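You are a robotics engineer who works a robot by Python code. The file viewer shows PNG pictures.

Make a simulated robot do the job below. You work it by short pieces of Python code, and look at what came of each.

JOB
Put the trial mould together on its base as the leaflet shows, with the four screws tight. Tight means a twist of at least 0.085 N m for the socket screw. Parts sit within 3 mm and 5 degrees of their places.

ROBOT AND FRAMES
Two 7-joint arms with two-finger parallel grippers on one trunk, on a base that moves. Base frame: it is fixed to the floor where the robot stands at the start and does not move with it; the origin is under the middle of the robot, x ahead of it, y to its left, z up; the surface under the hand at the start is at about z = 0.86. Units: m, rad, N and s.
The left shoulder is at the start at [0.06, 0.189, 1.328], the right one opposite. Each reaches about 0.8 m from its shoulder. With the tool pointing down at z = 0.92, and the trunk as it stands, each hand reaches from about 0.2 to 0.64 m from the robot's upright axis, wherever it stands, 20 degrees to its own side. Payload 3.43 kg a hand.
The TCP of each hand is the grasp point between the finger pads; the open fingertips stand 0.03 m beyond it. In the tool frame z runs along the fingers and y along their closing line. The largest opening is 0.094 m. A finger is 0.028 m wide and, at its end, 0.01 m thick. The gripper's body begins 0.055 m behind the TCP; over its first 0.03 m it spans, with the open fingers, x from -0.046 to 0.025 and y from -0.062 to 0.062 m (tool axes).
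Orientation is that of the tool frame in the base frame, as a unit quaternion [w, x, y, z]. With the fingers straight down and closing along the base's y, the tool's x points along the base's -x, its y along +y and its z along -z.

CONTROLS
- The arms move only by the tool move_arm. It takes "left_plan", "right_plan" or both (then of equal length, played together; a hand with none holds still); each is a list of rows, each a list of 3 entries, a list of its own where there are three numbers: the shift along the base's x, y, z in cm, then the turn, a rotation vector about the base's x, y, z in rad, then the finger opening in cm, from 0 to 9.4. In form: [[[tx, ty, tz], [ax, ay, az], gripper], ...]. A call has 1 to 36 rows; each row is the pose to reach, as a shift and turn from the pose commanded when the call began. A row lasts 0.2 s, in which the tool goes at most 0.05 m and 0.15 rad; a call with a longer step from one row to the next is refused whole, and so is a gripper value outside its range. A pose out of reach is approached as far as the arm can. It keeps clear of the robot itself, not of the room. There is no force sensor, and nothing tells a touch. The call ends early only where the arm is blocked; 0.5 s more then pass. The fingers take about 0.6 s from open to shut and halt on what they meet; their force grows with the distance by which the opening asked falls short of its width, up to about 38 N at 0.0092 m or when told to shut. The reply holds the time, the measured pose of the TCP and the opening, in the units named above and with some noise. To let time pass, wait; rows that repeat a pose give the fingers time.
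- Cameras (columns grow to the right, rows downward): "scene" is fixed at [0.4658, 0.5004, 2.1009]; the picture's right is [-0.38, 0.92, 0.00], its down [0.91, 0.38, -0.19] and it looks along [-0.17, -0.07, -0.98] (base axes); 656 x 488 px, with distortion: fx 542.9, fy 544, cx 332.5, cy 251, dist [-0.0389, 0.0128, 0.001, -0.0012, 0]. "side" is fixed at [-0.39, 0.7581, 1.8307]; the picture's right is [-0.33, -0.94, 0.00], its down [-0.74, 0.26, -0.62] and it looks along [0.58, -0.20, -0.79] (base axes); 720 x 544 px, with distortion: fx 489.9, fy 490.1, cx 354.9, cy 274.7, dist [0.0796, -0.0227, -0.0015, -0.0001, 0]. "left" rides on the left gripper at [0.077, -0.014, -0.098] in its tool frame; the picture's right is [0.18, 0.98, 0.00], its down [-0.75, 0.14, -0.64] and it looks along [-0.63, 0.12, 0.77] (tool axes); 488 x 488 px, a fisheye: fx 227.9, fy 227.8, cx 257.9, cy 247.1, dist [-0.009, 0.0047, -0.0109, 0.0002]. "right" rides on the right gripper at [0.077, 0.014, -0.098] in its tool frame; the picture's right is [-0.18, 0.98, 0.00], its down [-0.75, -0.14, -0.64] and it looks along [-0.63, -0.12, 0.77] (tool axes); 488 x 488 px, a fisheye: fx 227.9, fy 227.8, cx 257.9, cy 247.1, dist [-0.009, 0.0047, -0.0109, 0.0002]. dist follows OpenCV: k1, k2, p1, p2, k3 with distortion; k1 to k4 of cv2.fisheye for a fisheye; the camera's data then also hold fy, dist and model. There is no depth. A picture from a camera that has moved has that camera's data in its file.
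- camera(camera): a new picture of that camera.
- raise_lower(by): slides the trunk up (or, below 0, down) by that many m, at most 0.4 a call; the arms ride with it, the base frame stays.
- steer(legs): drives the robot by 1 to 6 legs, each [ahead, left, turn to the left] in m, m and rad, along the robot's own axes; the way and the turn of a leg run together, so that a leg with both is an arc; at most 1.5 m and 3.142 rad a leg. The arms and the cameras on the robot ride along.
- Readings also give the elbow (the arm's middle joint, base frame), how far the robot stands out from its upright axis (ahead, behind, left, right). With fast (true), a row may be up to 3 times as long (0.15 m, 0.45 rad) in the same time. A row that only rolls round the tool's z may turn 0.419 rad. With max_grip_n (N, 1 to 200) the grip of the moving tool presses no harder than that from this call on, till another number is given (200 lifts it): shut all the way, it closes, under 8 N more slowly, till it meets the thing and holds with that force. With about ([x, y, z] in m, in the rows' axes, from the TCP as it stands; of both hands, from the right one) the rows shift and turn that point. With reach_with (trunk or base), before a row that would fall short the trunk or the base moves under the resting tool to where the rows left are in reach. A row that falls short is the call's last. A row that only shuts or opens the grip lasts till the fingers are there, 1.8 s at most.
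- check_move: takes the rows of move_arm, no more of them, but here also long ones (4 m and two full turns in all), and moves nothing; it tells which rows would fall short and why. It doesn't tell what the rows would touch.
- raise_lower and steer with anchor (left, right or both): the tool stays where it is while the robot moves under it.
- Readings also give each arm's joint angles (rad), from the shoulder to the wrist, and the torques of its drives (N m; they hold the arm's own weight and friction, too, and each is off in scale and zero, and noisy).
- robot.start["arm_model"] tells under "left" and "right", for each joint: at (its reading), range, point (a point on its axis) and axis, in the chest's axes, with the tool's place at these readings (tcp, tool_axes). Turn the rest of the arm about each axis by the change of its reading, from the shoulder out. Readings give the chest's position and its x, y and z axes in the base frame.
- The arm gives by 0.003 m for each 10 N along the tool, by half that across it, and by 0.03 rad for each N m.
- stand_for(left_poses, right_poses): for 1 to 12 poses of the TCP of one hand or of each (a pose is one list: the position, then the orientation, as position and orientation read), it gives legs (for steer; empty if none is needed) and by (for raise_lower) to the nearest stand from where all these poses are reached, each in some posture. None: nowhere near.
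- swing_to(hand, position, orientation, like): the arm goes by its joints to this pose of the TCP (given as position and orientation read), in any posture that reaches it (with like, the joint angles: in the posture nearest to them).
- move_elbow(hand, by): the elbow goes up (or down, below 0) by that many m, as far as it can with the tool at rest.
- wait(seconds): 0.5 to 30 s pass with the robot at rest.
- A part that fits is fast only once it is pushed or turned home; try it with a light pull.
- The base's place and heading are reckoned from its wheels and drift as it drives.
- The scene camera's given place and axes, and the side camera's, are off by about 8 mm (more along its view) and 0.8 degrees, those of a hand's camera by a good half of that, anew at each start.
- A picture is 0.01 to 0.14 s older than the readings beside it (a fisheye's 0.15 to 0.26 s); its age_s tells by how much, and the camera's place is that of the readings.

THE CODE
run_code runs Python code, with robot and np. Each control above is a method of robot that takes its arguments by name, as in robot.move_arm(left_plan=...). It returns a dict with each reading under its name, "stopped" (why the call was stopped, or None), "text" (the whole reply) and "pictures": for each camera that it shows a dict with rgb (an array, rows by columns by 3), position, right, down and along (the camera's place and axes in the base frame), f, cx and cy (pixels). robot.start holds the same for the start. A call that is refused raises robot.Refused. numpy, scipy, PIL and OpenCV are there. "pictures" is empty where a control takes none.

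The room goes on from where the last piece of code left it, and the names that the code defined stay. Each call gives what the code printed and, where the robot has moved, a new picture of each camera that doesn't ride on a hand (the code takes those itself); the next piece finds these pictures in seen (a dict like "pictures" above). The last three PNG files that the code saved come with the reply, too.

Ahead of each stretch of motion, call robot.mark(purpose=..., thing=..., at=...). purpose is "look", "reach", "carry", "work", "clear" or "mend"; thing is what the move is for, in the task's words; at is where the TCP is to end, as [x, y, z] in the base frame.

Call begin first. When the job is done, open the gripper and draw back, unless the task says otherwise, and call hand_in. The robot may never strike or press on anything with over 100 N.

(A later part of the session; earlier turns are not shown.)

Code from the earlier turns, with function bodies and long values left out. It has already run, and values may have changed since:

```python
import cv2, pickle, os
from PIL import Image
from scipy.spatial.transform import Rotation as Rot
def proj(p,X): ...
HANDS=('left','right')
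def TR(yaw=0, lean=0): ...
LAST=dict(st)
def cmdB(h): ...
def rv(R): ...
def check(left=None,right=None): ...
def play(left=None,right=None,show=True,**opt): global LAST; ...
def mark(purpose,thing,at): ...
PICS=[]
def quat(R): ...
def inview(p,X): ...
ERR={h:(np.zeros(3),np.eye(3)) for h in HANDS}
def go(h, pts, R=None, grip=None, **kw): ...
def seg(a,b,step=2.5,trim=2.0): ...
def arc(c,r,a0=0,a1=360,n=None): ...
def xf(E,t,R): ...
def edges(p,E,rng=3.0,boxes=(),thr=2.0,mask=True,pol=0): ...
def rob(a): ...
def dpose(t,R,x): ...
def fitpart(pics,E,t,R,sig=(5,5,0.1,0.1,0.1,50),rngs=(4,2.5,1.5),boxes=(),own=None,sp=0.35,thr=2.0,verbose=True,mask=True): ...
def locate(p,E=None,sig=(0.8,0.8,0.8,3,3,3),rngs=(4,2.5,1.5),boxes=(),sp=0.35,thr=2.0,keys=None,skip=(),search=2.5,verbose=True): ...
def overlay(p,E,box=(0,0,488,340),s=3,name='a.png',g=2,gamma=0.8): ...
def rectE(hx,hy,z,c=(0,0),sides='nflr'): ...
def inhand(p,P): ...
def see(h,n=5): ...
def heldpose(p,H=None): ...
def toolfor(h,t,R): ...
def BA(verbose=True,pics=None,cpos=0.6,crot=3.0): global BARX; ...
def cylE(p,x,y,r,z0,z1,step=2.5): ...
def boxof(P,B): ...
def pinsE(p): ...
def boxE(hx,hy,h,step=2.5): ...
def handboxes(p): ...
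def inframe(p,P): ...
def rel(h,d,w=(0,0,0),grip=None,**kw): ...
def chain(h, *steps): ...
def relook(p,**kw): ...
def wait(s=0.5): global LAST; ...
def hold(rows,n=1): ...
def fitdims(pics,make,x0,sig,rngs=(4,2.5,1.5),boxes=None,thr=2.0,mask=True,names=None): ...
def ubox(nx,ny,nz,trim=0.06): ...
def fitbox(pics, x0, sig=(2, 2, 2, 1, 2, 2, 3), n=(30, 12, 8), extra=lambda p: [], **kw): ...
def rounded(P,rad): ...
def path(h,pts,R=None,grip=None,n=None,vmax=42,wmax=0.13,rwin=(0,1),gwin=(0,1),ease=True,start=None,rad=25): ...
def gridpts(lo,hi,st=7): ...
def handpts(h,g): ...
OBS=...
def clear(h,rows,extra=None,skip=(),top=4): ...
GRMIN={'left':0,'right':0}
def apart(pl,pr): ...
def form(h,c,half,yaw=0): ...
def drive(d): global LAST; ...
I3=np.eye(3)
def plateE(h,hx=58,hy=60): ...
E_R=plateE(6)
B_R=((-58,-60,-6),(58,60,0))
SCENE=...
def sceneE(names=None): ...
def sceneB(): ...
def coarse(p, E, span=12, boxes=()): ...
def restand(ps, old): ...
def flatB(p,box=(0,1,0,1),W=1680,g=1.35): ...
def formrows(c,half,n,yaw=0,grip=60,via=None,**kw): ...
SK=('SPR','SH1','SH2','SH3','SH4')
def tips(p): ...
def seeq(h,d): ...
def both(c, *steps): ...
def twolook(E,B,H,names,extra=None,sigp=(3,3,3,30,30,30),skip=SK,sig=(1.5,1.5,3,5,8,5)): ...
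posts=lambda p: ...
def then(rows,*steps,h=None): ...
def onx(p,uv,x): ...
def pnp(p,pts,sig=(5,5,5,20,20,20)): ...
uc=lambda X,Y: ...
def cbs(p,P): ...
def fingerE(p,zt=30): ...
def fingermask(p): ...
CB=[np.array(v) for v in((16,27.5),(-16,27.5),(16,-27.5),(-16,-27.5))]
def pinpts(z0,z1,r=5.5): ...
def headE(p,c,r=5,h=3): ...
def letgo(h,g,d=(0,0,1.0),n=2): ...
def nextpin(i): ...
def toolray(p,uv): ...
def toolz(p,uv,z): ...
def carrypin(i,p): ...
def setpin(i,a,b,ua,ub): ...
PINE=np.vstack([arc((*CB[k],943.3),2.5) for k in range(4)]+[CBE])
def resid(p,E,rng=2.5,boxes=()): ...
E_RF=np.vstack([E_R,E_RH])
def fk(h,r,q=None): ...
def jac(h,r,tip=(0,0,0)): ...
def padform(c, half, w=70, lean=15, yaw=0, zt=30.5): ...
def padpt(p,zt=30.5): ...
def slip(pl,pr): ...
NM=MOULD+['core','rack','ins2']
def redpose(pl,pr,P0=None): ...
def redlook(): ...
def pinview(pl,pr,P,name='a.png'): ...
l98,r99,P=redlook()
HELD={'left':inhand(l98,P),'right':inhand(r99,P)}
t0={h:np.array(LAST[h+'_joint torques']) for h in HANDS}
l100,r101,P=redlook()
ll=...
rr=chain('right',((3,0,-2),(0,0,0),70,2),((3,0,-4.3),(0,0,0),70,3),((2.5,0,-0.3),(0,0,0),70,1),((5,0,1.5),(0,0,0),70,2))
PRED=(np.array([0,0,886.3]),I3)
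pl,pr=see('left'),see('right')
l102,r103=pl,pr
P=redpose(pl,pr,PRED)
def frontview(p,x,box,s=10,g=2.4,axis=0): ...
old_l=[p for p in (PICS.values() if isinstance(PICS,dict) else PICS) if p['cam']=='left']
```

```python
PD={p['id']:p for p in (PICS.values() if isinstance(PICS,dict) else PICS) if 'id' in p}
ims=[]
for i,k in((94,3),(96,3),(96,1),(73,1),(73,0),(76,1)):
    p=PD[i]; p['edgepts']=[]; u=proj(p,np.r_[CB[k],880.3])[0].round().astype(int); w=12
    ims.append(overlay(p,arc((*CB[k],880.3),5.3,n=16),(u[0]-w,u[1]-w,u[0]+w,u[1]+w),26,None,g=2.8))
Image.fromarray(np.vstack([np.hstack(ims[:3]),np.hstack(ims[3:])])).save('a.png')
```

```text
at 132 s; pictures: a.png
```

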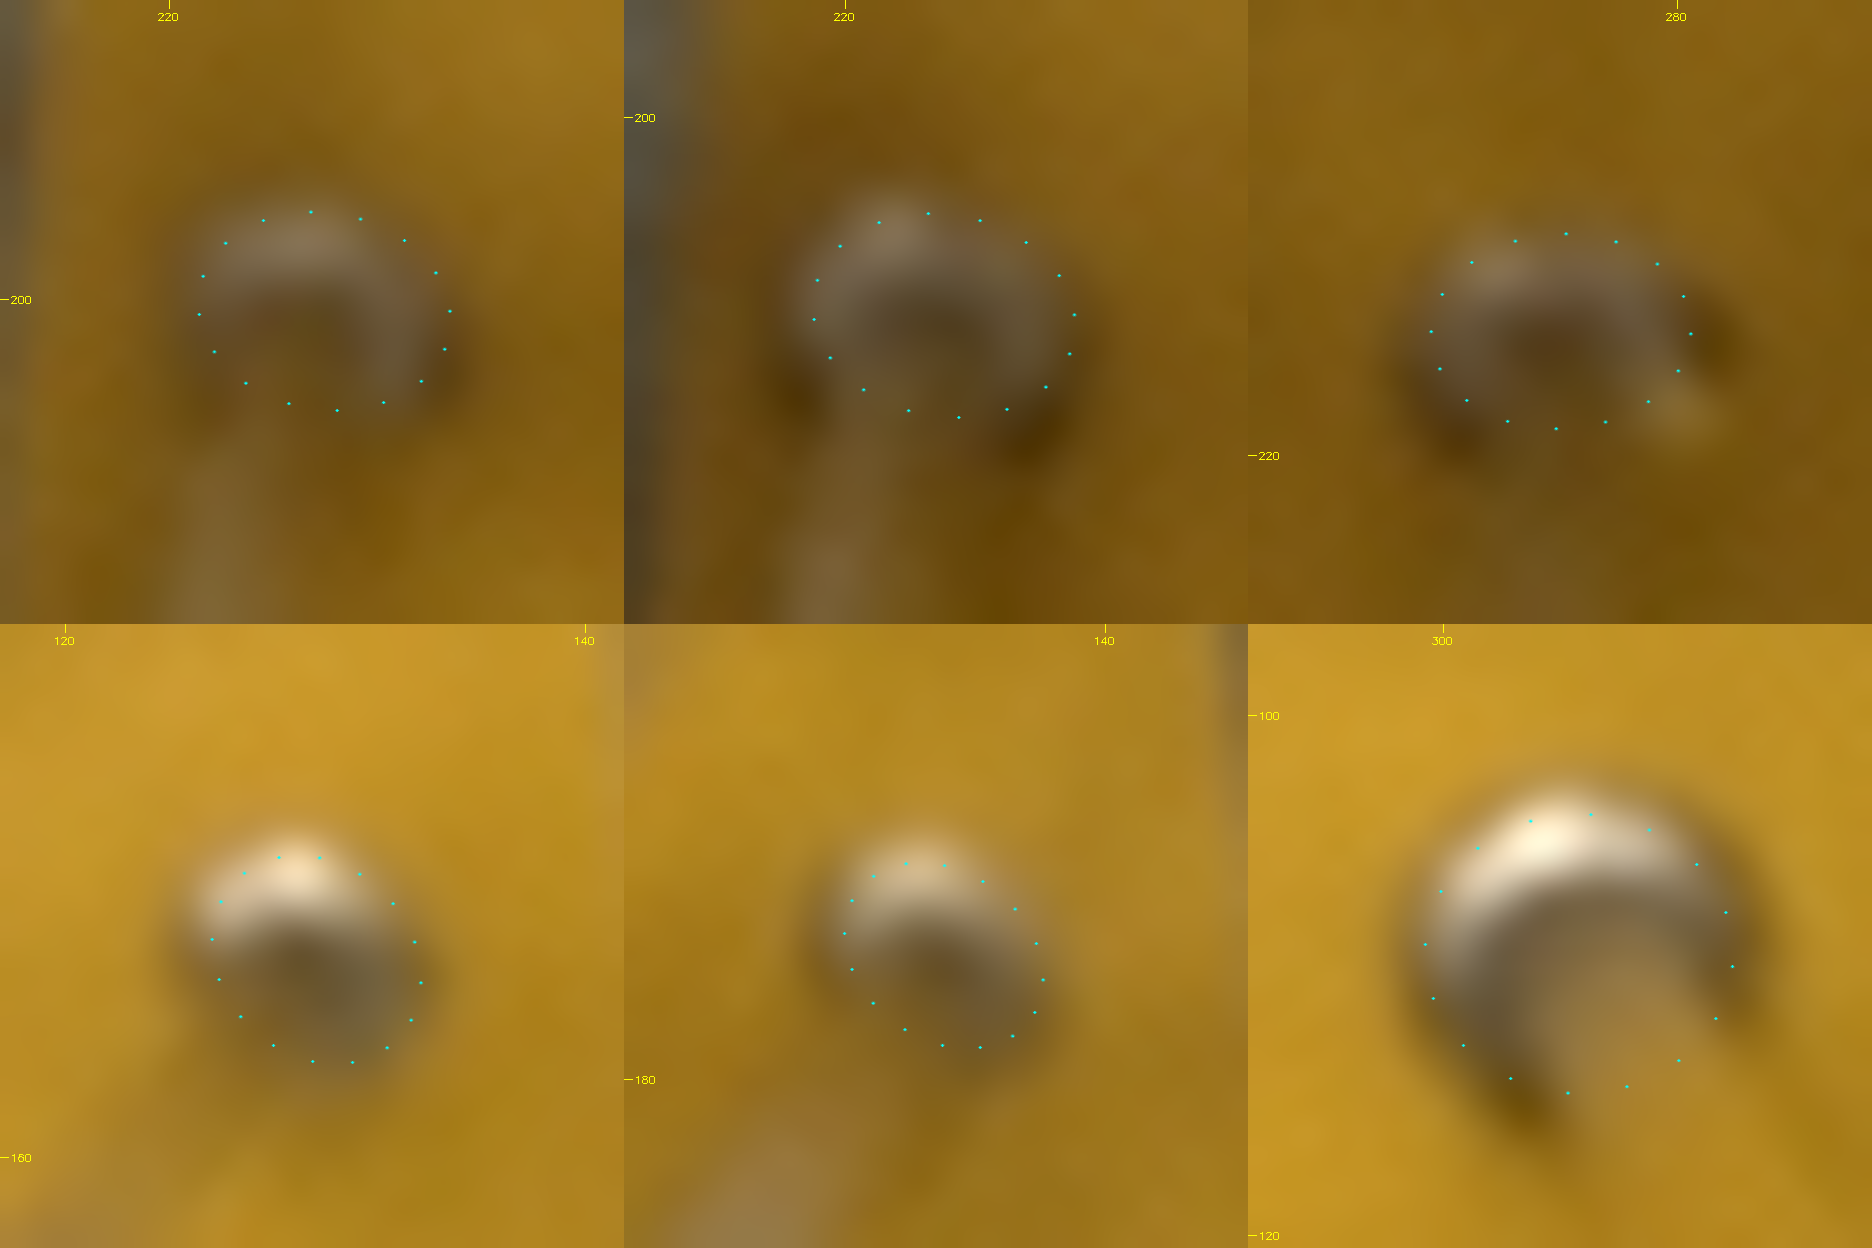

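```python
t,R=r103['tool']; print((t+R@[0,34.2,34.5]).round(1),(t+R@[0,-35.8,34.5]).round(1),(t+R@[0,-45.8,34.5]).round(1))
rr=chain('right',((5,1.5,0),(0,0,0),70,2),((0,0,-10.5),(0,0,0),70,4))
t0=np.array(LAST['right_joint torques']); mark('work','red plate',rr[-1][0]); play(right=hold(rr)); print((np.array(LAST['right_joint torques'])-t0).round(2))
pl,pr=see('left'),see('right'); l104,r105=pl,pr
for p in(pl,pr): locate(p,sceneE(['base','railL','railR','core','rack','ins2']),sig=(2,2,3,6,8,6),boxes=sceneB()+[boxof(PRED,B_R)],skip=SK)
t,R=r105['tool']; print((t+R@[0,34.2,34.5]).round(1),(t+R@[0,-35.8,34.5]).round(1),(t+R@[0,-45.8,34.5]).round(1))
P=redpose(pl,pr,(PRED[0]+[0,0,1.4],I3))
Image.fromarray(np.hstack([frontview(p,-58,(-25,25,860,900),13) for p in(l102,l104)])).save('a.png')
```

```text
[ -4.2  -2.7 893.3] [ 63.4  -3.4 874.9] [ 73.   -3.5 872.2]
right B [ 45.1  -4.8 912.9] err [ 3.1 -4.7  5.4] rot [-0.02  0.75 -0.07] grip 69.8 q [-0.34  1.2   0.44  1.17  0.42  0.56 -1.08] tau [-0.71, -10.06, -6.37, -2.43, -0.08, -1.0, -0.02]
t 133.6 stopped None chest z 1.3433
[ 0.1   4.38  1.33 -0.42 -0.01 -1.09  0.04]
left 104 moved [-1.43 -0.31  0.1   0.41  0.89  1.25] +- [0.1  0.17 0.11 0.56 1.12 0.67] {'BH1': [0.2, -0.9], 'BH2': [-0.2, -0.2], 'C1': [-0.6, 0.0], 'I1a': [0.4, -0.2], 'I1b': [0.3, -0.3]} edges 504 0.34
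   tool [-83.1   -1.47 908.81] [ -0.23 -10.89   0.05] err [-2.51  1.07  0.77] [-1.7  8.2  6.1]
right 105 moved [ 0.7   0.39  5.62 -0.26  9.94  1.98] +- [0.08 0.05 0.17 1.82 1.22 0.64] {'BH1': [-0.1, 0.6], 'BH4': [1.3, 0.3], 'I2a': [1.0, -0.8], 'I2b': [1.1, -0.2]} edges 318 0.33
   tool [ 43.6   -0.75 912.67] [11.81 12.99 89.04] err [ 1.62 -0.67  5.17] [-12.4   6.4   0.4]
[  1.3  -0.9 888.8] [ 68.6  -1.4 869.7] [ 78.3  -1.5 867. ]
fit [ 0.83 -0.06  1.15 -6.19  2.27  1.66] +- [0.06 0.09 0.18 3.21 3.62 1.46] n [56, 203] med 0.2
RED [  0.83  -0.06 888.85] [-0.35  0.13  0.1 ]
at 134 s; pictures: scene, side, a.png
```

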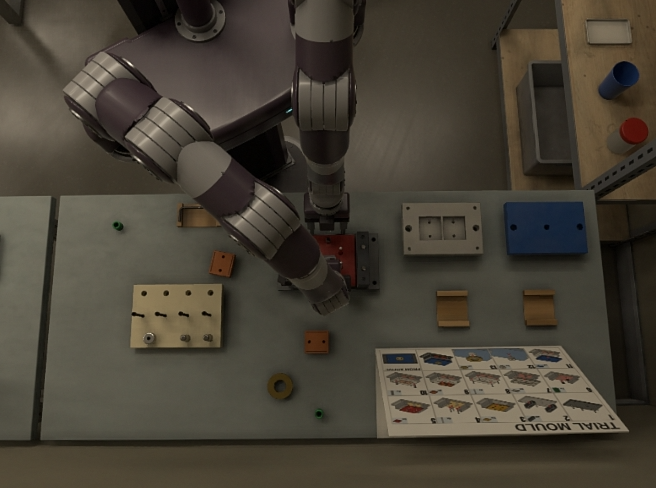

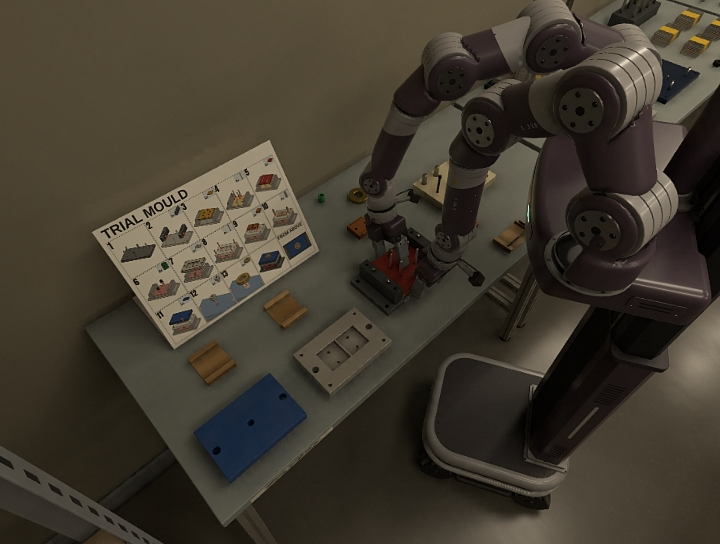

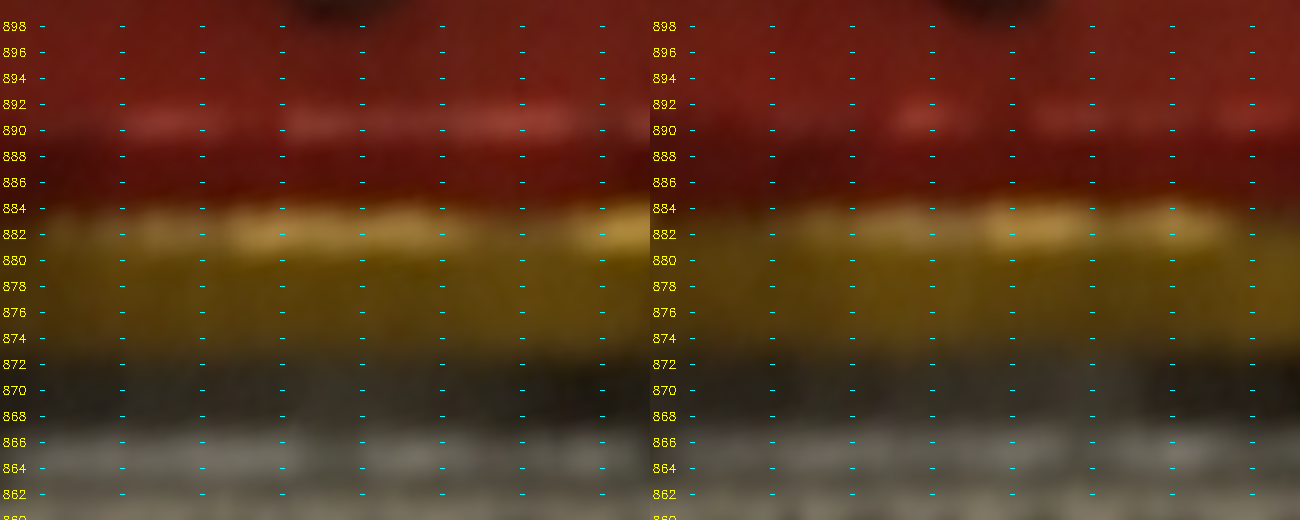

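```python
PRED=(np.array([0.4,-0.1,888.85]),I3); SCENE['red']=(PRED,E_R,B_R); OBS['red']=((-58,-60,880),(58,60,888.9))
YE=SCENE.pop('yellow'); MOULD=['base','railL','railR','red']; NM=MOULD+['core','rack','ins2']
G=[np.array([-90.3,-492.]),np.array([334.,-25.])]
for gi,g_ in enumerate(G):
    L=[]
    for i,p in PD.items():
        if p['cam'] in HANDS and 'tool' in p:
            X=np.r_[g_,870]
            if inview(p,X):
                u=proj(p,X)[0].round().astype(int)
                if not fingermask(p)[u[1],u[0]]: L.append((round(np.linalg.norm(X-p['Cc'])),i))
    L.sort(); print(gi,L[:8])
    ims=[]
    for d,i in L[:3]:
        p=PD[i]; p['edgepts']=[]; u=proj(p,np.r_[g_,870])[0].round().astype(int); w=20
        ims.append(overlay(p,np.vstack([arc((*g_,858),8),arc((*g_,878),8)]),(u[0]-w,u[1]-w,u[0]+w,u[1]+w),15,None,g=2.2))
    Image.fromarray(np.hstack(ims)).save('ab'[gi]+'.png')
ERR['right']=(np.array([0.6,0.2,1.2]),I3)
for lean in (0,8,15):
    print(lean,end=' '); check(right=[(np.r_[G[1],900.]-[30*np.sin(np.radians(lean)),0,0],TR(25,lean),40)])
check(right=[(np.r_[G[0],900.],TR(-30,0),40)])
```

```text
0 [(490, 3)]
1 [(318, 77), (436, 29), (446, 53), (447, 51), (472, 58), (504, 64), (512, 2), (531, 28)]
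0 right hand would fall short: row 1 (row 1: joint 6 at its end (1 is at the shoulder); short by 0.067 m and 0.262 rad; no clear posture reaches the last pose from here; it does with the base 0.1 m ahead and 0.0 to the left; with reach_with the robot looks for a place from which the rows are in reach)
8 right hand would fall short: row 1 (row 1: the arm is stretched; short by 0.02 m and 0.087 rad; the last pose is in reach with the trunk moved by -0.05 m; with reach_with the robot looks for a place from which the rows are in reach)
15 every row is in reach
right hand would fall short: row 1 (row 1: joint 3, 7 at its end (1 is at the shoulder); short by 0.18 m and 0.733 rad; another posture of the arm reaches the last pose; with reach_with the robot looks for a place from which the rows are in reach)
at 134 s; pictures: scene, side, a.png, b.png
```

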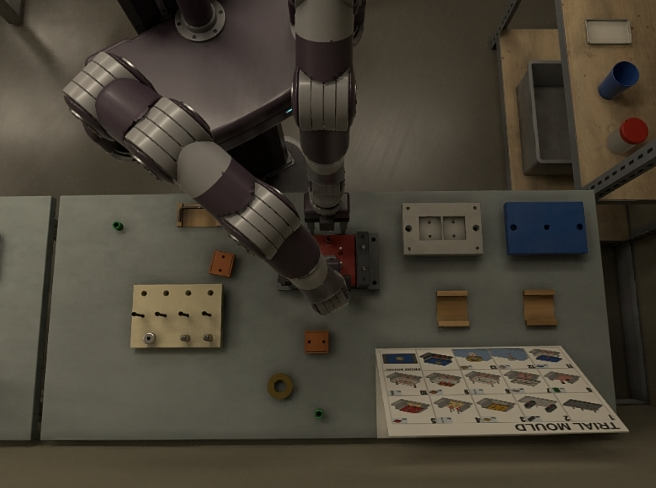

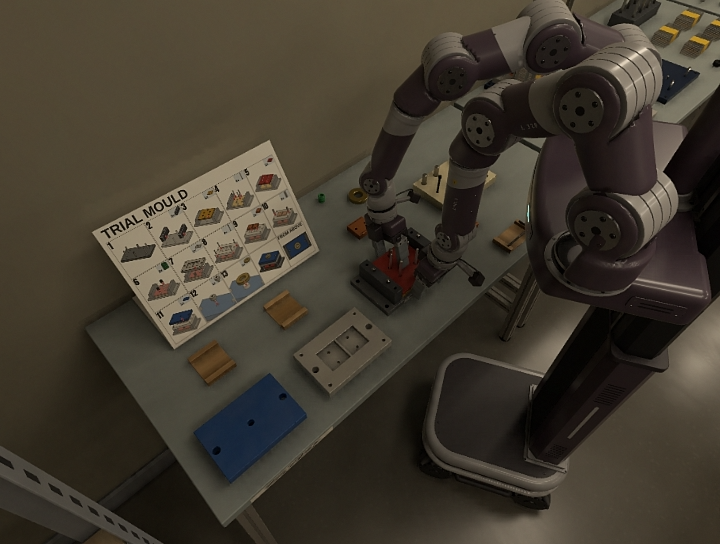

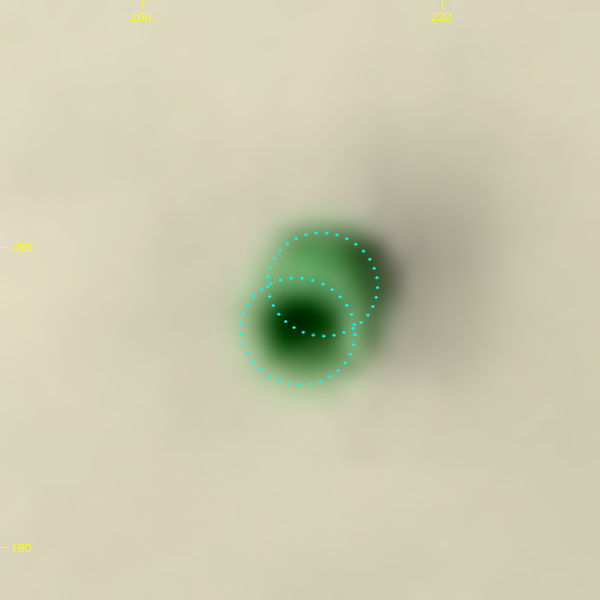

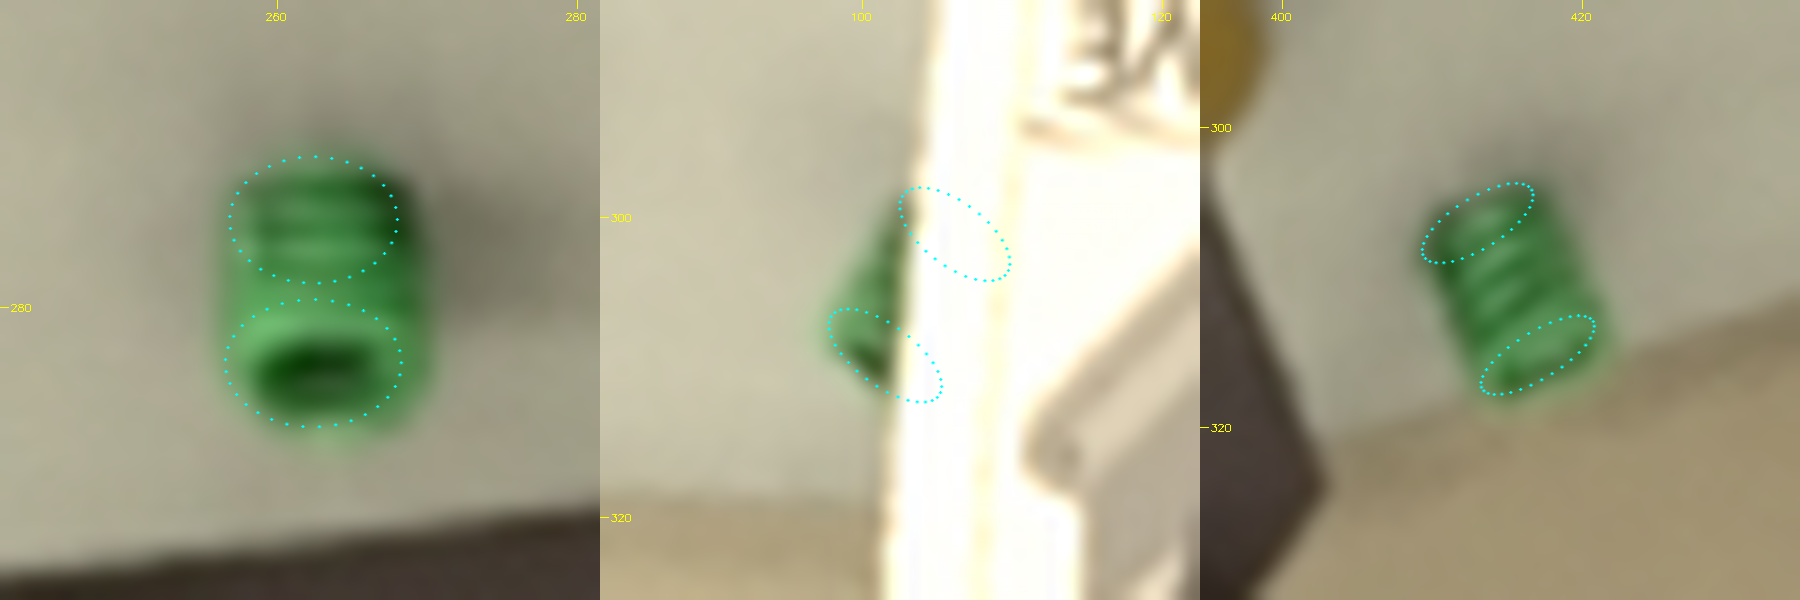

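```python
ERR['right']=(np.array([0.6,0.2,1.2]),I3); ERR['left']=(np.array([-1.2,1.0,0.5]),Rot.from_rotvec([0,0.004,0.003]).as_matrix())
G[1]=np.array([334.,-24.3]); RG=TR(30,15); tg=np.r_[G[1],868]-RG@[0,-0.8,31]
t,_=cmdB('right'); t=t+ERR['right'][0]
rr=go('right',[[t[0],t[1],1000],[250,-50,985],tg+[-12,-7,45],tg],RG,44,n=20,rad=30,rwin=(0.2,0.85),gwin=(0.3,0.8))
t,_=cmdB('left'); t=t+ERR['left'][0]
ll=go('left',[[t[0]-6,t[1],985],[-55,180,1000]],TR(0,10),30,n=12,rad=30,gwin=(0.4,1))
clear('right',rr[1:],top=6); clear('left',ll); apart(ll,rr); check(ll,rr)
print(max(np.linalg.norm(rv(a[1]@b[1].T)) for a,b in zip(rr[1:],rr[:-1])))
```

```text
right 19 rows; nearest: [('red', (-2.2, 0)), ('base', (2.1, 0)), ('table', (3.0, 18)), ('yellow', (6.5, 0)), ('g2', (7.8, 16)), ('pin0', (8.7, 0))]
left 12 rows; nearest: [('yellow', (3.3, 0)), ('red', (3.5, 0)), ('base', (5.2, 0)), ('table', (14.6, 0))]
hands apart 50.0 4
every row is in reach
0.1247588497509648
at 134 s; pictures: scene, side
```

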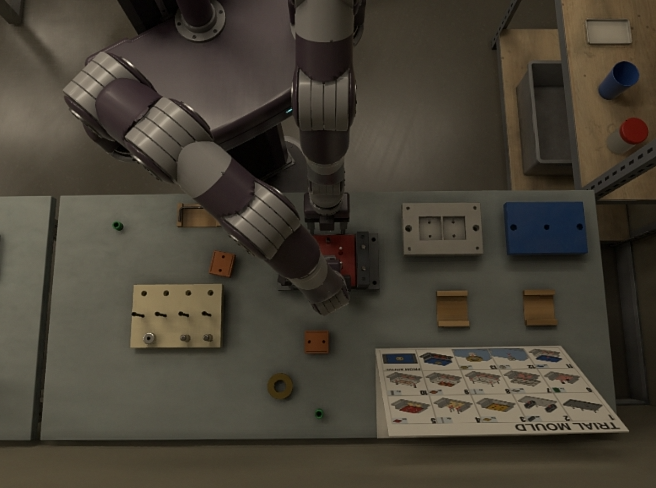

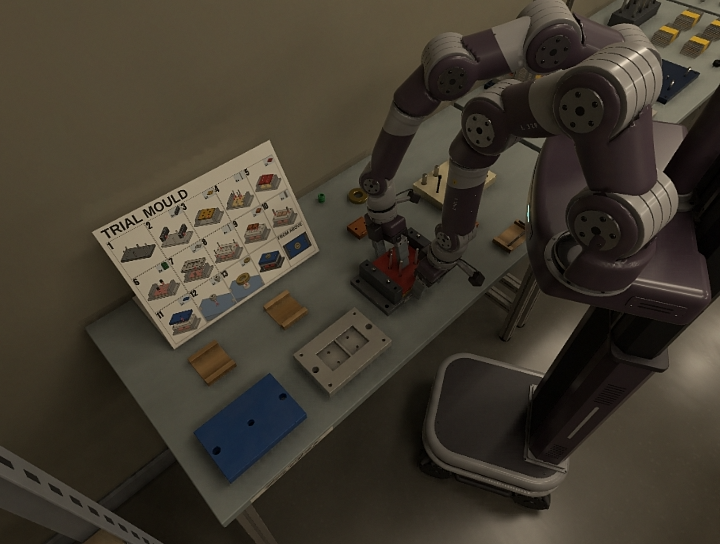

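```python
t,_=cmdB('right'); t=t+ERR['right'][0]
rr=go('right',[[t[0],t[1],1000],[250,-50,985],tg+[-12,-7,45],tg+[0,0,3]],RG,44,n=19,rad=30,rwin=(0.2,0.85),gwin=(0.3,0.8))
mark('reach','green spring',tg); play(left=ll,right=hold(rr))
r107=see('right'); l106=see('left')
locate(l106,sceneE(NM),sig=(2,2,2,5,5,5),boxes=sceneB(),skip=SK)
p=r107; p['edgepts']=[]
EG=lambda c,z0,h=20,r=9.2,ri=5.5: np.vstack([arc((*c,z0),r),arc((*c,z0+h),r),arc((*c,z0+h),ri)])
Image.fromarray(np.hstack([overlay(p,EG(G[1],858),(205,175,305,265),9,None,g=2.0),overlay(p,sceneE(['ins2','leaf','base']),(0,0,488,440),2,None,g=1.8)[:810]])).save('a.png')
Image.fromarray(overlay(l106,np.vstack([sceneE(NM),PINE[:40]]),(0,60,380,300),5,None,g=2.4)).save('b.png')
```

```text
left B [ -49.7  175.7 1000.6] err [ 4.1 -3.3  1.1] rot [ 0.21 -0.01  0.31] grip 29.7 q [ 0.05  0.73  0.58  1.76 -0.89 -0.12  0.32] tau [0.62, -15.05, -5.66, -0.97, -0.02, -0.35, 0.11]
right B [329.4 -33.6 900.1] err [ 3.4 -5.8  0.4] rot [-0.13  0.39  0.3 ] grip 43.8 q [-0.01  1.7   0.05  0.58  0.    0.56  0.  ] tau [-0.52, -17.16, -10.53, -4.5, -0.14, -0.47, -0.03]
t 138.3 stopped None chest z 1.3425
left 107 moved [-0.38  1.14 -0.24  3.02 -6.14  1.47] +- [0.14 0.09 0.08 0.47 1.14 0.33] {'BH2': [-0.0, -0.3], 'BH3': [0.4, -0.2], 'Bl1': [0.0, 0.2], 'Bl2': [-0.1, 0.2], 'C1': [0.2, 0.3], 'C2': [-0.1, -0.1], 'C3': [0.1, 0.0], 'C4': [0.1, 0.2]} edges 1149 0.29
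   tool [-55.38 181.14 999.76] [  0.18 -10.35   0.07] err [-1.58  2.14  0.26] [ 3.  -2.1  4.5]
at 138 s; pictures: scene, side, a.png, b.png
```

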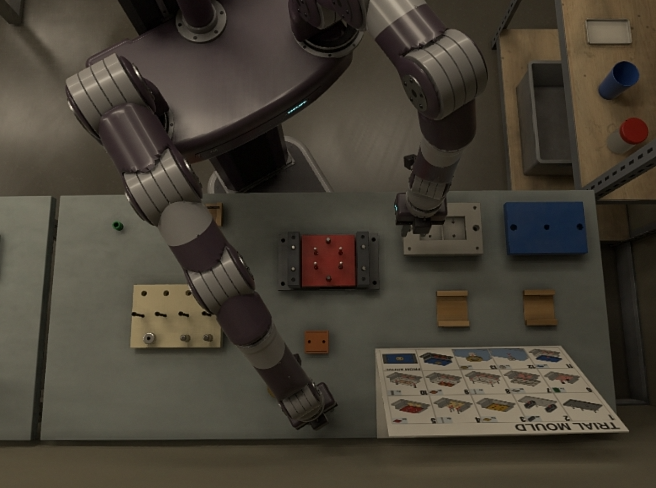

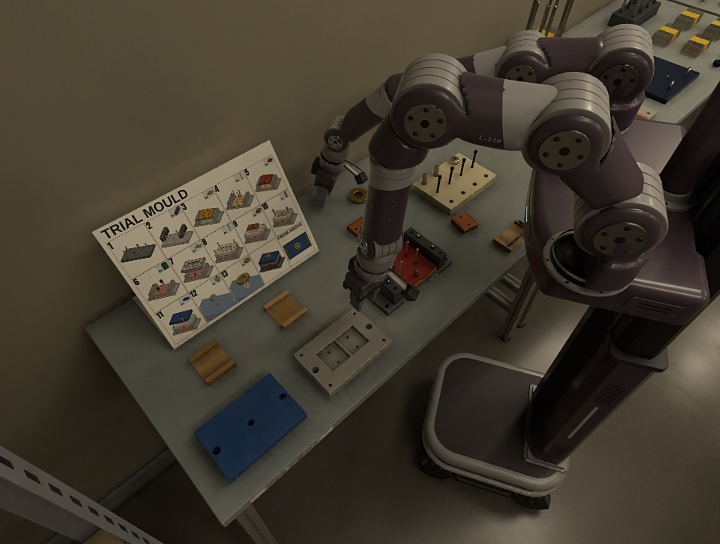

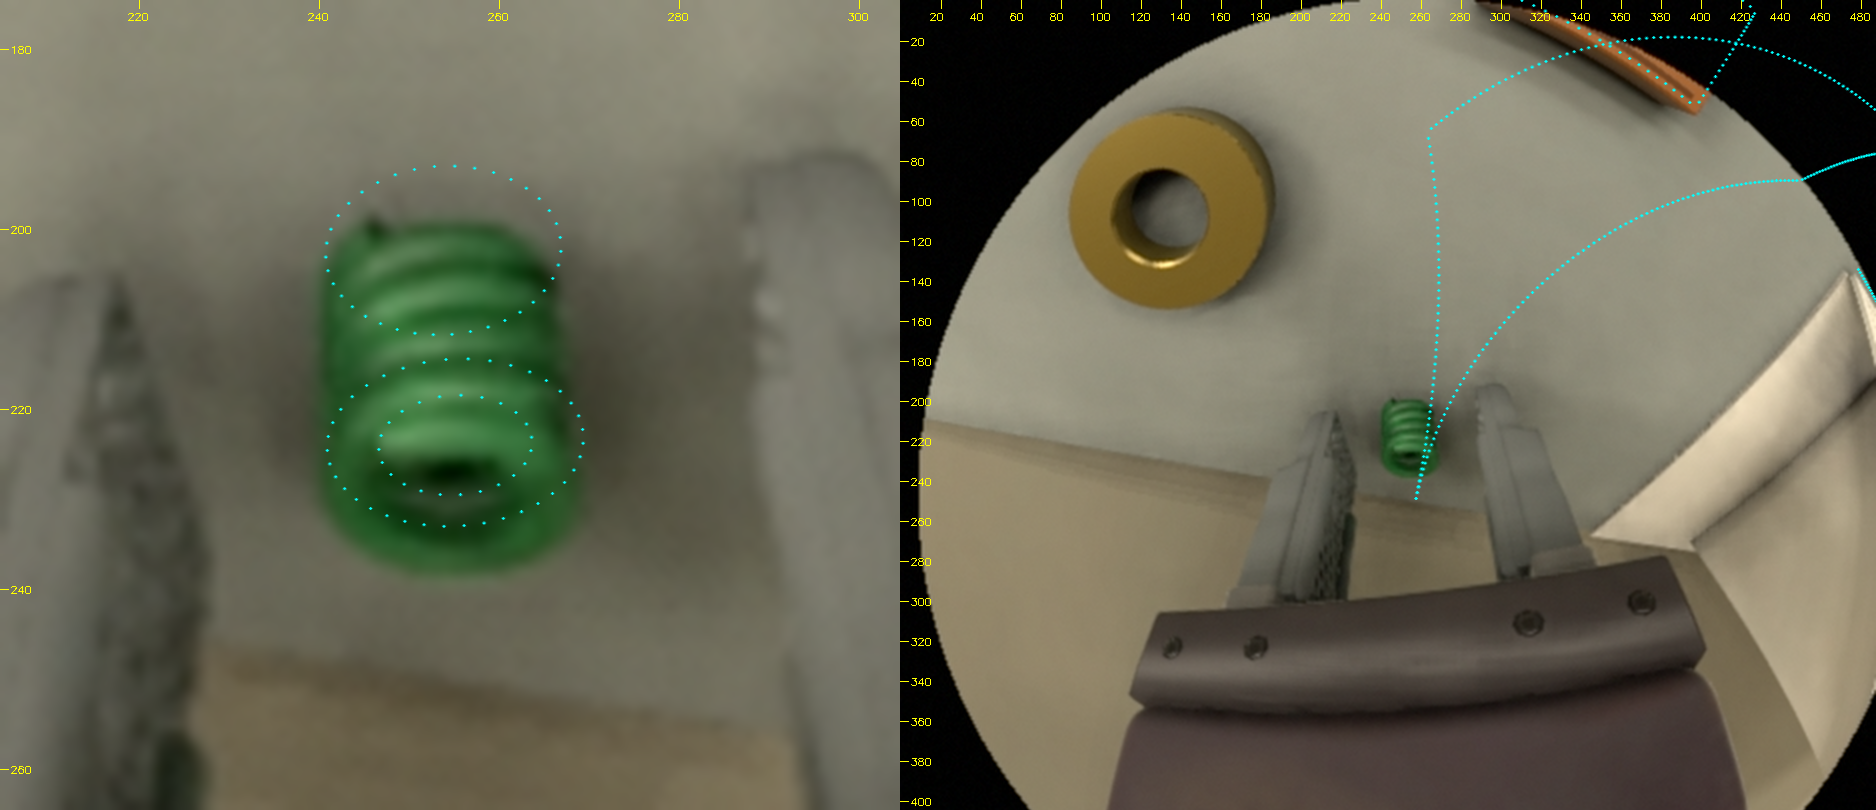

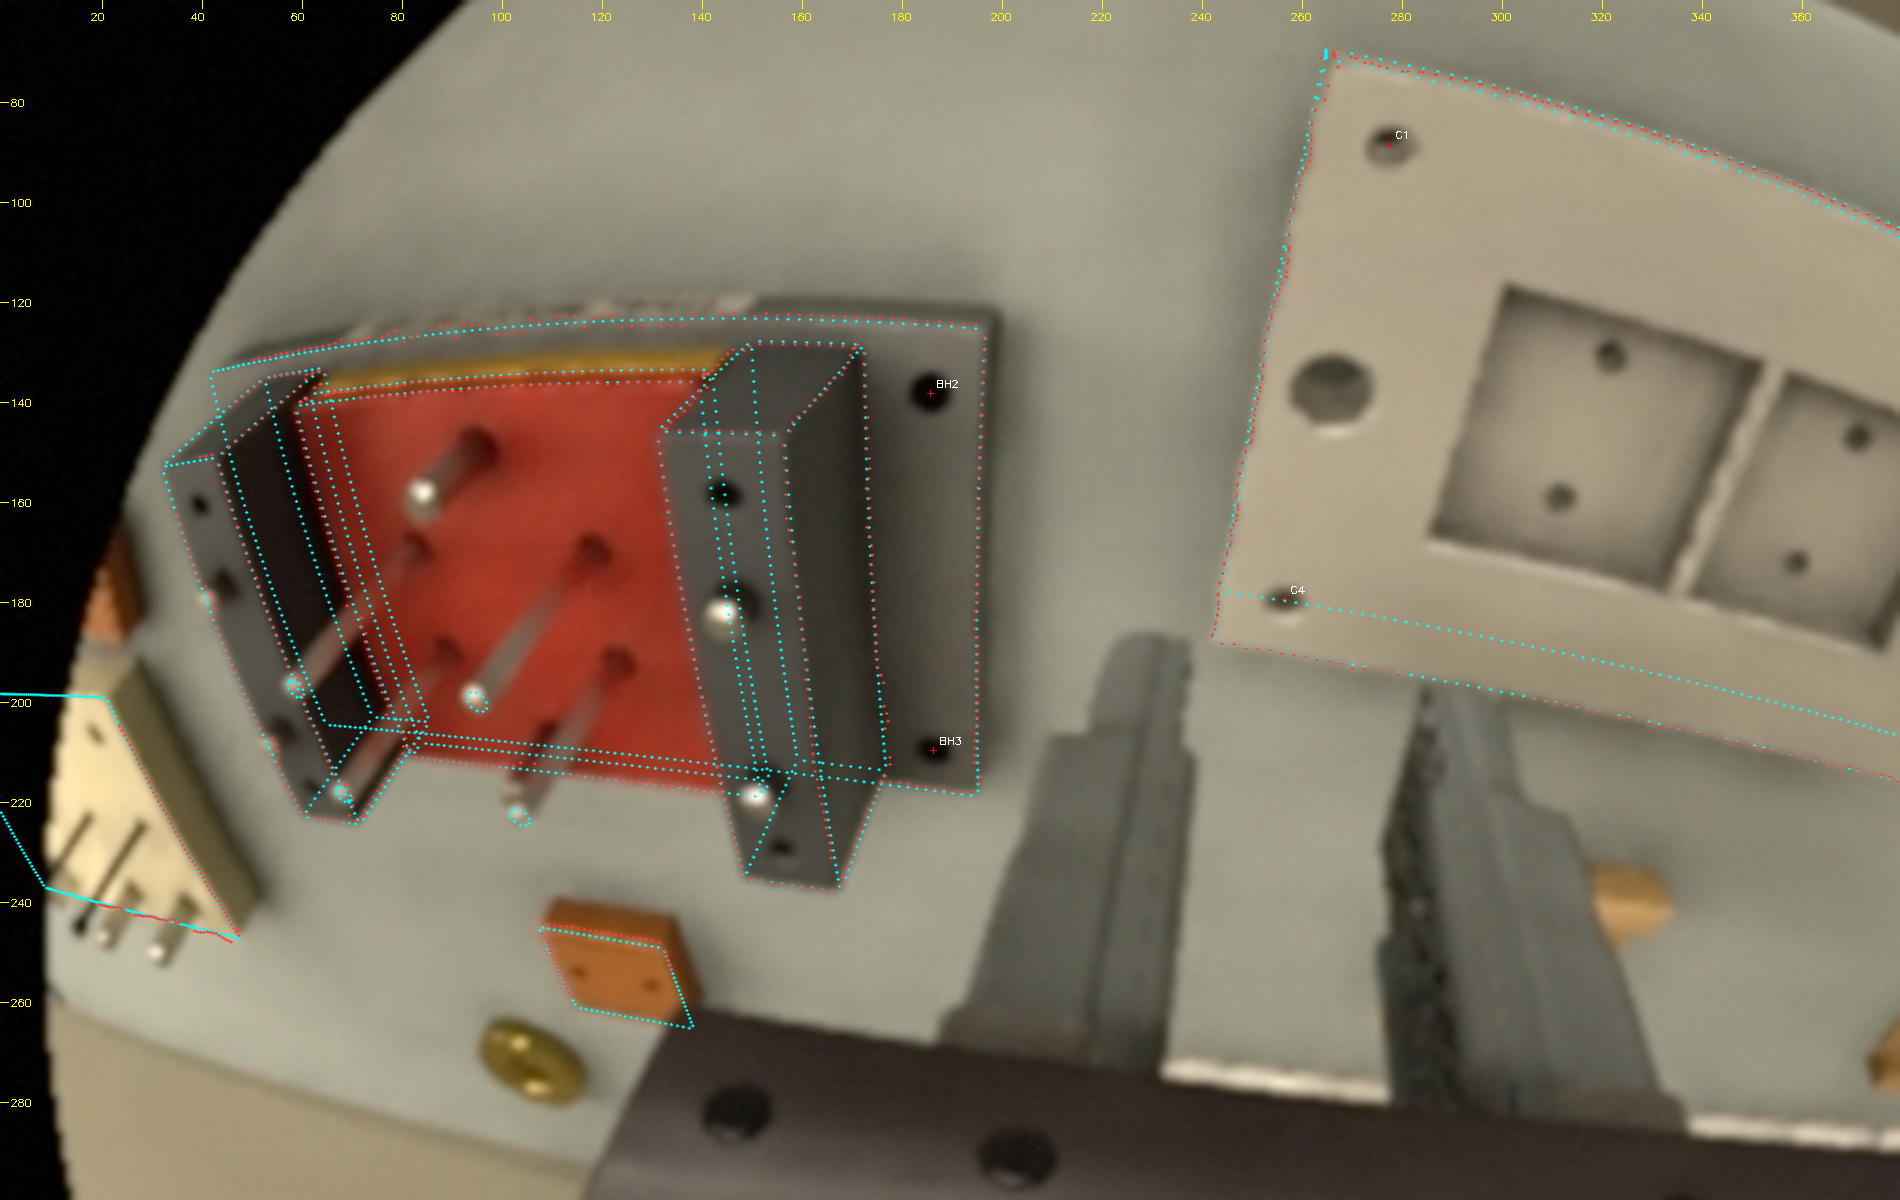

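```python
PD={p['id']:p for p in (PICS.values() if isinstance(PICS,dict) else PICS) if 'id' in p}
def viewsof(X,n=6,maxd=500,excl=()):
    L=[]
    for i,p in PD.items():
        if p['cam'] in HANDS and 'tool' in p and i not in excl and inview(p,X):
            u=proj(p,X)[0].round().astype(int)
            if not fingermask(p)[u[1],u[0]] and np.linalg.norm(X-p['Cc'])<maxd: L.append((round(np.linalg.norm(X-p['Cc'])),i))
    L.sort(); return L[:n]
V=viewsof(np.array([275.5,-110.7,869]),10,excl=(r107['id'],)); print(V)
ringE=lambda x,p=None: np.vstack([arc((x[0],x[1],x[2]),x[3],n=60),arc((x[0],x[1],x[2]),x[4],n=30)])
ims=[]
for d,i in V[:4]+[(0,r107['id'])]:
    p=PD[i]; p['edgepts']=[]; u=proj(p,np.array([275.5,-110.7,866]))[0].round().astype(int); w=33 if d else 66
    ims.append(overlay(p,np.vstack([ringE([275.5,-110.7,869,27.5,13]),arc((275.5,-110.7,858),27.5)]),(u[0]-w,u[1]-w,u[0]+w,u[1]+w),6 if d else 3,None,g=2.0))
Image.fromarray(np.hstack(ims)).save('a.png')
```

```text
[(411, 64), (442, 70), (457, 31), (458, 33), (462, 35), (480, 29), (481, 2)]
at 138 s; pictures: a.png
```

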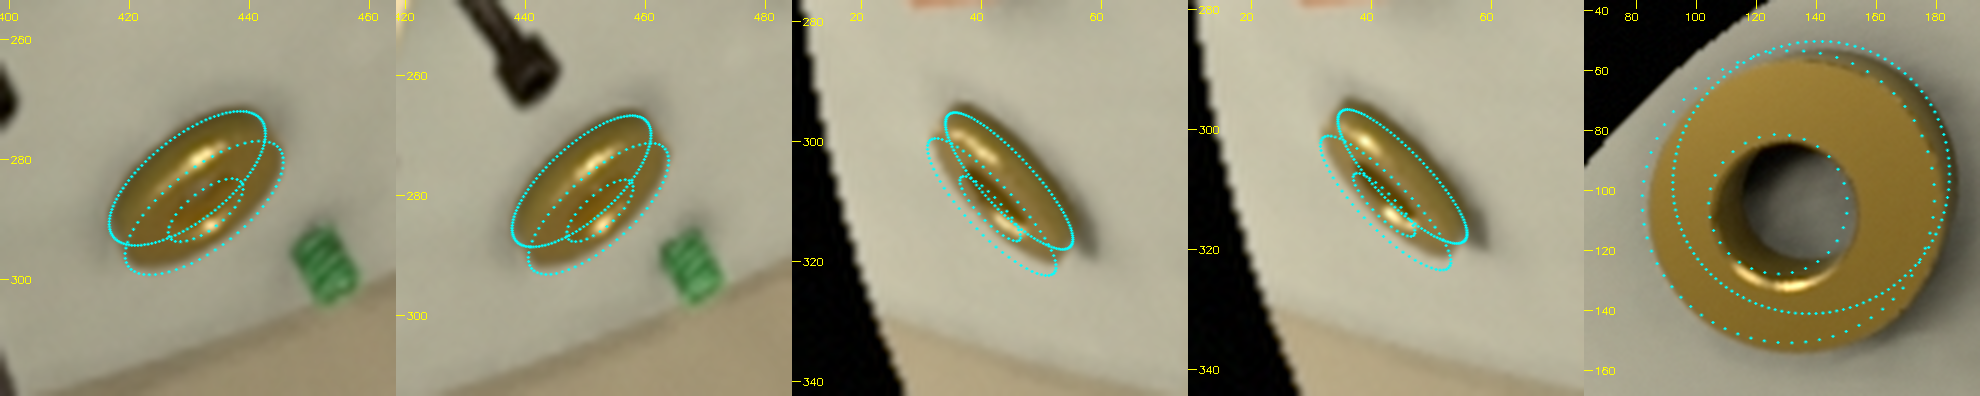

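```python
RING=[275.5,-110.7,869,27.5,13.4]
p=r107; locate(p,np.vstack([ringE(RING),sceneE(['ins2'])]),sig=(2.5,2.5,1.2,4,4,4),rngs=(6,4,2.5,1.5),keys=[])
def springE(x,p):
    c=x[:2]; a=np.degrees(np.arctan2(*(c-p['Cc'][:2])[::-1])); r=x[3]; n=np.array([-np.sin(np.radians(a)),np.cos(np.radians(a))])
    return np.vstack([arc((*c,x[2]),r,a-70,a+70,12),arc((*c,x[4]),r,a+130,a+230,10)]+[seg((*(c+s*r*n),x[4]+3),(*(c+s*r*n),x[2]-2),1.5) if False else np.array([[*(c+s*r*n),z,0,0,1] for z in np.linspace(x[4]+3,x[2]-2,10)]) for s in(-1,1)])
x=fitdims([p],springE,[337,-23,878,9.2,859],(4,4,1.5,0.5,0.01),rngs=(4,2.5,1.5)); G[1]=x[:2]
print('in tool',inhand(p,(np.r_[x[:2],868],I3))[0].round(2))
overlay(p,np.vstack([springE(x,p),arc((*x[:2],x[2]),5.5)]),(215,180,295,260),10,'a.png',g=2.0);
```

```text
right 106 moved [-1.53 -1.94 -0.87  1.62  0.95  2.64] +- [0.23 0.2  0.41 3.41 3.62 2.55] {} edges 94 0.2
   tool [325.12 -29.56 900.07] [  4.05 -14.62  29.96] err [-0.93 -1.74  0.33] [1.6 0.9 2.6]
dims [336.18 -25.26 878.8    9.37 859.  ] +- [0.32 0.18 0.42 0.14 0.01] n [40] med 0.3
in tool [-3.03 -1.89 34.01]
at 138 s; pictures: a.png
```

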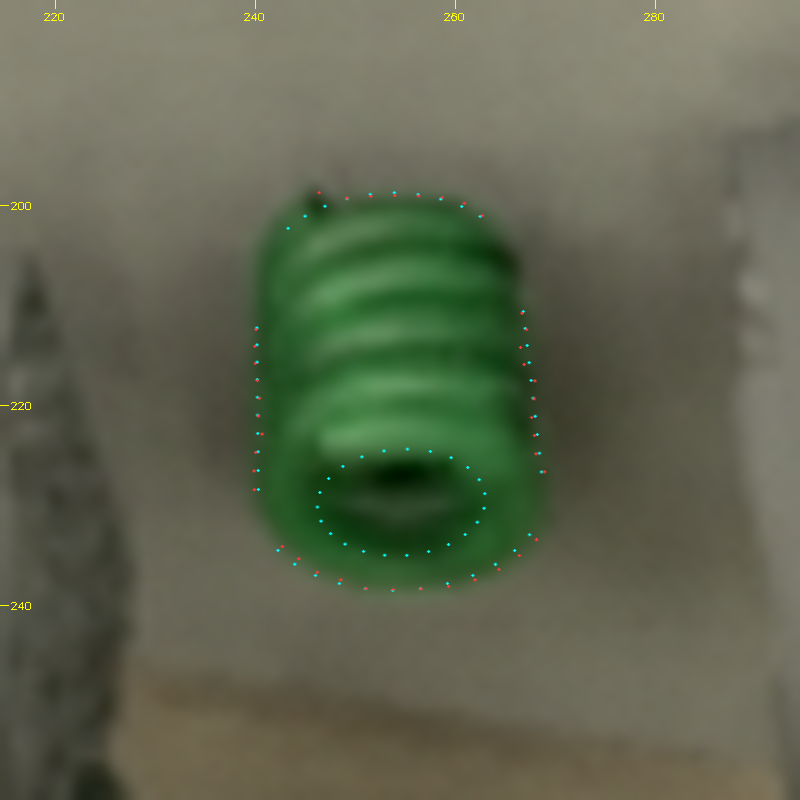

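```python
HS=np.array([0,-0.8,31.3]); t,R=cmdB('right'); tt,RR=r107['tool']
d=np.r_[G[1],868]-RR@HS-tt; print(d.round(2))
rows=[(t+d*0.6,R,34),(t+d,R,26),(t+d,R,0)]
HELD['right']=(HS,RR.T); GRMIN['right']=18
sp=np.array([[9.3*np.cos(a),9.3*np.sin(a),z] for a in np.linspace(0,6.28,12) for z in(-10,0,11)])@RR+HS
ERR['right']=(np.array([0.3,0.6,1.5]),I3)
def toolat(c,R=RG): return np.array(c,float)-R@HS
e0=tt-t
rows+=go('right',[toolat([*G[1],905])-e0+ERR['right'][0],toolat([250,-15,965]),toolat([-43,0,975]),toolat([-43,0,931])],RG,0,start=rows[-1],n=18,rad=25)
OBS.pop('g2'); clear('right',rows[3:],sp,top=6)
clear('right',[(toolat([-43,0,898.9])-ERR['right'][0],RG,32)]*2,skip=('postR','table','ins2','ring','railR','dowR24','pin2','postL','pin3','pin0','pin1','red'))
X=handpts('right',32)@RG.T+toolat([-43,0,898.9]); print([np.linalg.norm((X[X[:,2]<946][:,:2]-CB[k]),axis=1).min().round(1) for k in range(4)],X[:,2].min())
check(right=rows)
```

```text
[ 3.68  0.88 -1.84]
right 18 rows; nearest: [('table', (2.4, 0)), ('postR', (7.3, 17)), ('pin3', (15.1, 15)), ('pin1', (19.2, 15)), ('pin2', (22.6, 12)), ('pin0', (27.2, 12))]
right 2 rows; nearest: [('yellow', (2.8, 0)), ('base', (10.8, 0)), ('railL', (33.2, 1)), ('dowR-24', (40.5, 0))]
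[np.float64(51.4), np.float64(23.7), np.float64(35.9), np.float64(7.2)] 892.1855707244396
every row is in reach
at 138 s; pictures: scene, side
```

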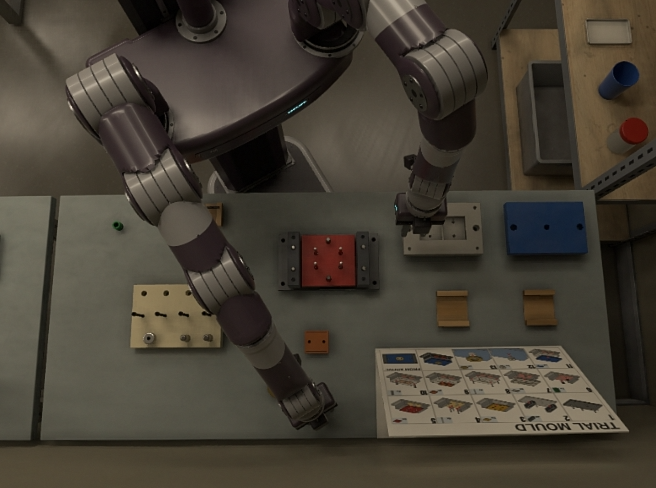

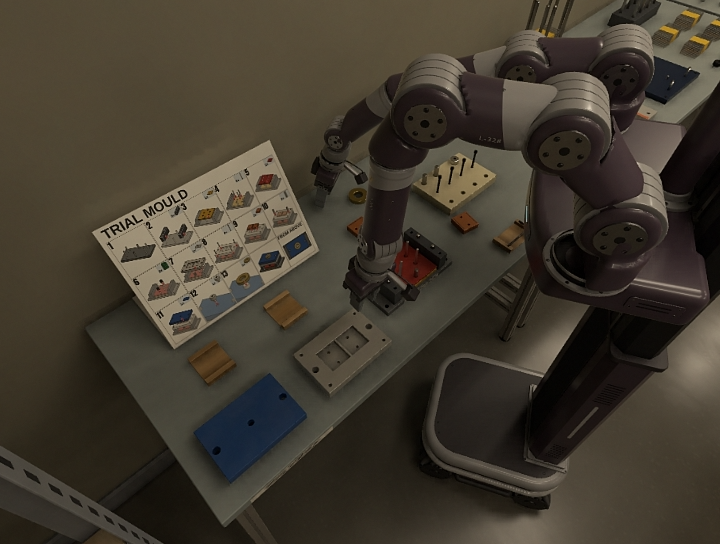

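```python
RG2=TR(8,15); rows=rows[:3]
rows+=go('right',[toolat([*G[1],905])-e0+ERR['right'][0],toolat([250,-15,965]),toolat([-43,0,978],RG2),toolat([-43,0,931],RG2)],RG2,0,start=rows[-1],n=18,rad=25,rwin=(0.2,0.8))
clear('right',rows[3:],sp,top=4)
X=handpts('right',32)@RG2.T+toolat([-43,0,898.9],RG2); print([np.linalg.norm((X[X[:,2]<946][:,:2]-CB[k]),axis=1).min().round(1) for k in range(4)],X[:,2].min())
mark('carry','green spring',toolat([-43,0,899],RG2)); play(right=hold(rows),max_grip_n=20)
def springlook(c,zc):
    a=see('right'); b=see('left')
    locate(b,sceneE(NM),sig=(2,2,2,5,5,5),boxes=sceneB(),skip=SK,verbose=False); locate(a,sceneE(NM),sig=(2,2,2,5,5,5),boxes=sceneB(),skip=SK)
    c0=heldpose(a)[0]; print('expected',c0.round(2))
    mk=lambda x,p: springE([x[0],x[1],x[2]+10.8,9.37,x[2]-9],p)
    x=fitdims([a],mk,c0,(1.5,1.5,0.7),rngs=(3,2,1.5)); x2=fitdims([a,b],mk,c0,(1.5,1.5,1.5),rngs=(3,2,1.5))
    ims=[]
    for q,g,w in((a,2.0,40),(b,2.6,25)):
        u=proj(q,x-[0,0,10])[0].round().astype(int); ims.append(overlay(q,np.vstack([mk(x2,q),arc((*c,888.9),5.7),arc((*c,912),4.2),arc((*x2[:2],x2[2]+10.8),5.5)]),(u[0]-w,u[1]-w,u[0]+w,u[1]+w),400//w,None,g=g))
    Image.fromarray(np.hstack(ims)).save('a.png'); return a,b,x,x2
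a,b,x,x2=springlook((-43,0),931)
```

```text
right 18 rows; nearest: [('table', (2.4, 0)), ('postR', (7.3, 17)), ('pin3', (11.4, 15)), ('pin1', (13.4, 15))]
[np.float64(47.9), np.float64(16.2), np.float64(41.4), np.float64(10.1)] 892.1855707244397
right B [-47.4  -5.1 960.1] err [ 4.  -4.2  0.4] rot [-0.39  0.01  0.04] grip 18.6 q [-0.82  0.41  1.44  0.98 -0.86  0.33  2.02] tau [-0.44, -9.7, -7.84, -2.78, -0.34, -0.03, 0.02]
t 144.4 stopped None chest z 1.3372
   tool [-56.43 181.28 999.52] [  0.21 -10.52   0.08] err [-2.63  2.28  0.02] [ 3.5 -5.1  4.7]
right 108 moved [-1.82 -0.04 -0.39 -5.08  0.54  0.64] +- [0.09 0.09 0.07 0.47 0.95 0.5 ] {'BH2': [-0.3, -0.1], 'C4': [-0.5, 0.3], 'I1a': [0.1, 0.0], 'I1b': [0.1, -0.1]} edges 995 0.23
   tool [-52.95  -0.38 960.84] [  0.77 -14.92   8.03] err [-1.52  0.56  1.11] [-5.1  0.5  0.6]
expected [-44.84  -0.19 930.6 ]
dims [-45.13  -0.7  930.66] +- [0.62 0.44 0.58] n [14] med 0.29
dims [-44.7   -0.66 930.24] +- [0.42 0.41 0.47] n [15, 13] med 0.29
at 144 s; pictures: scene, side, a.png
```

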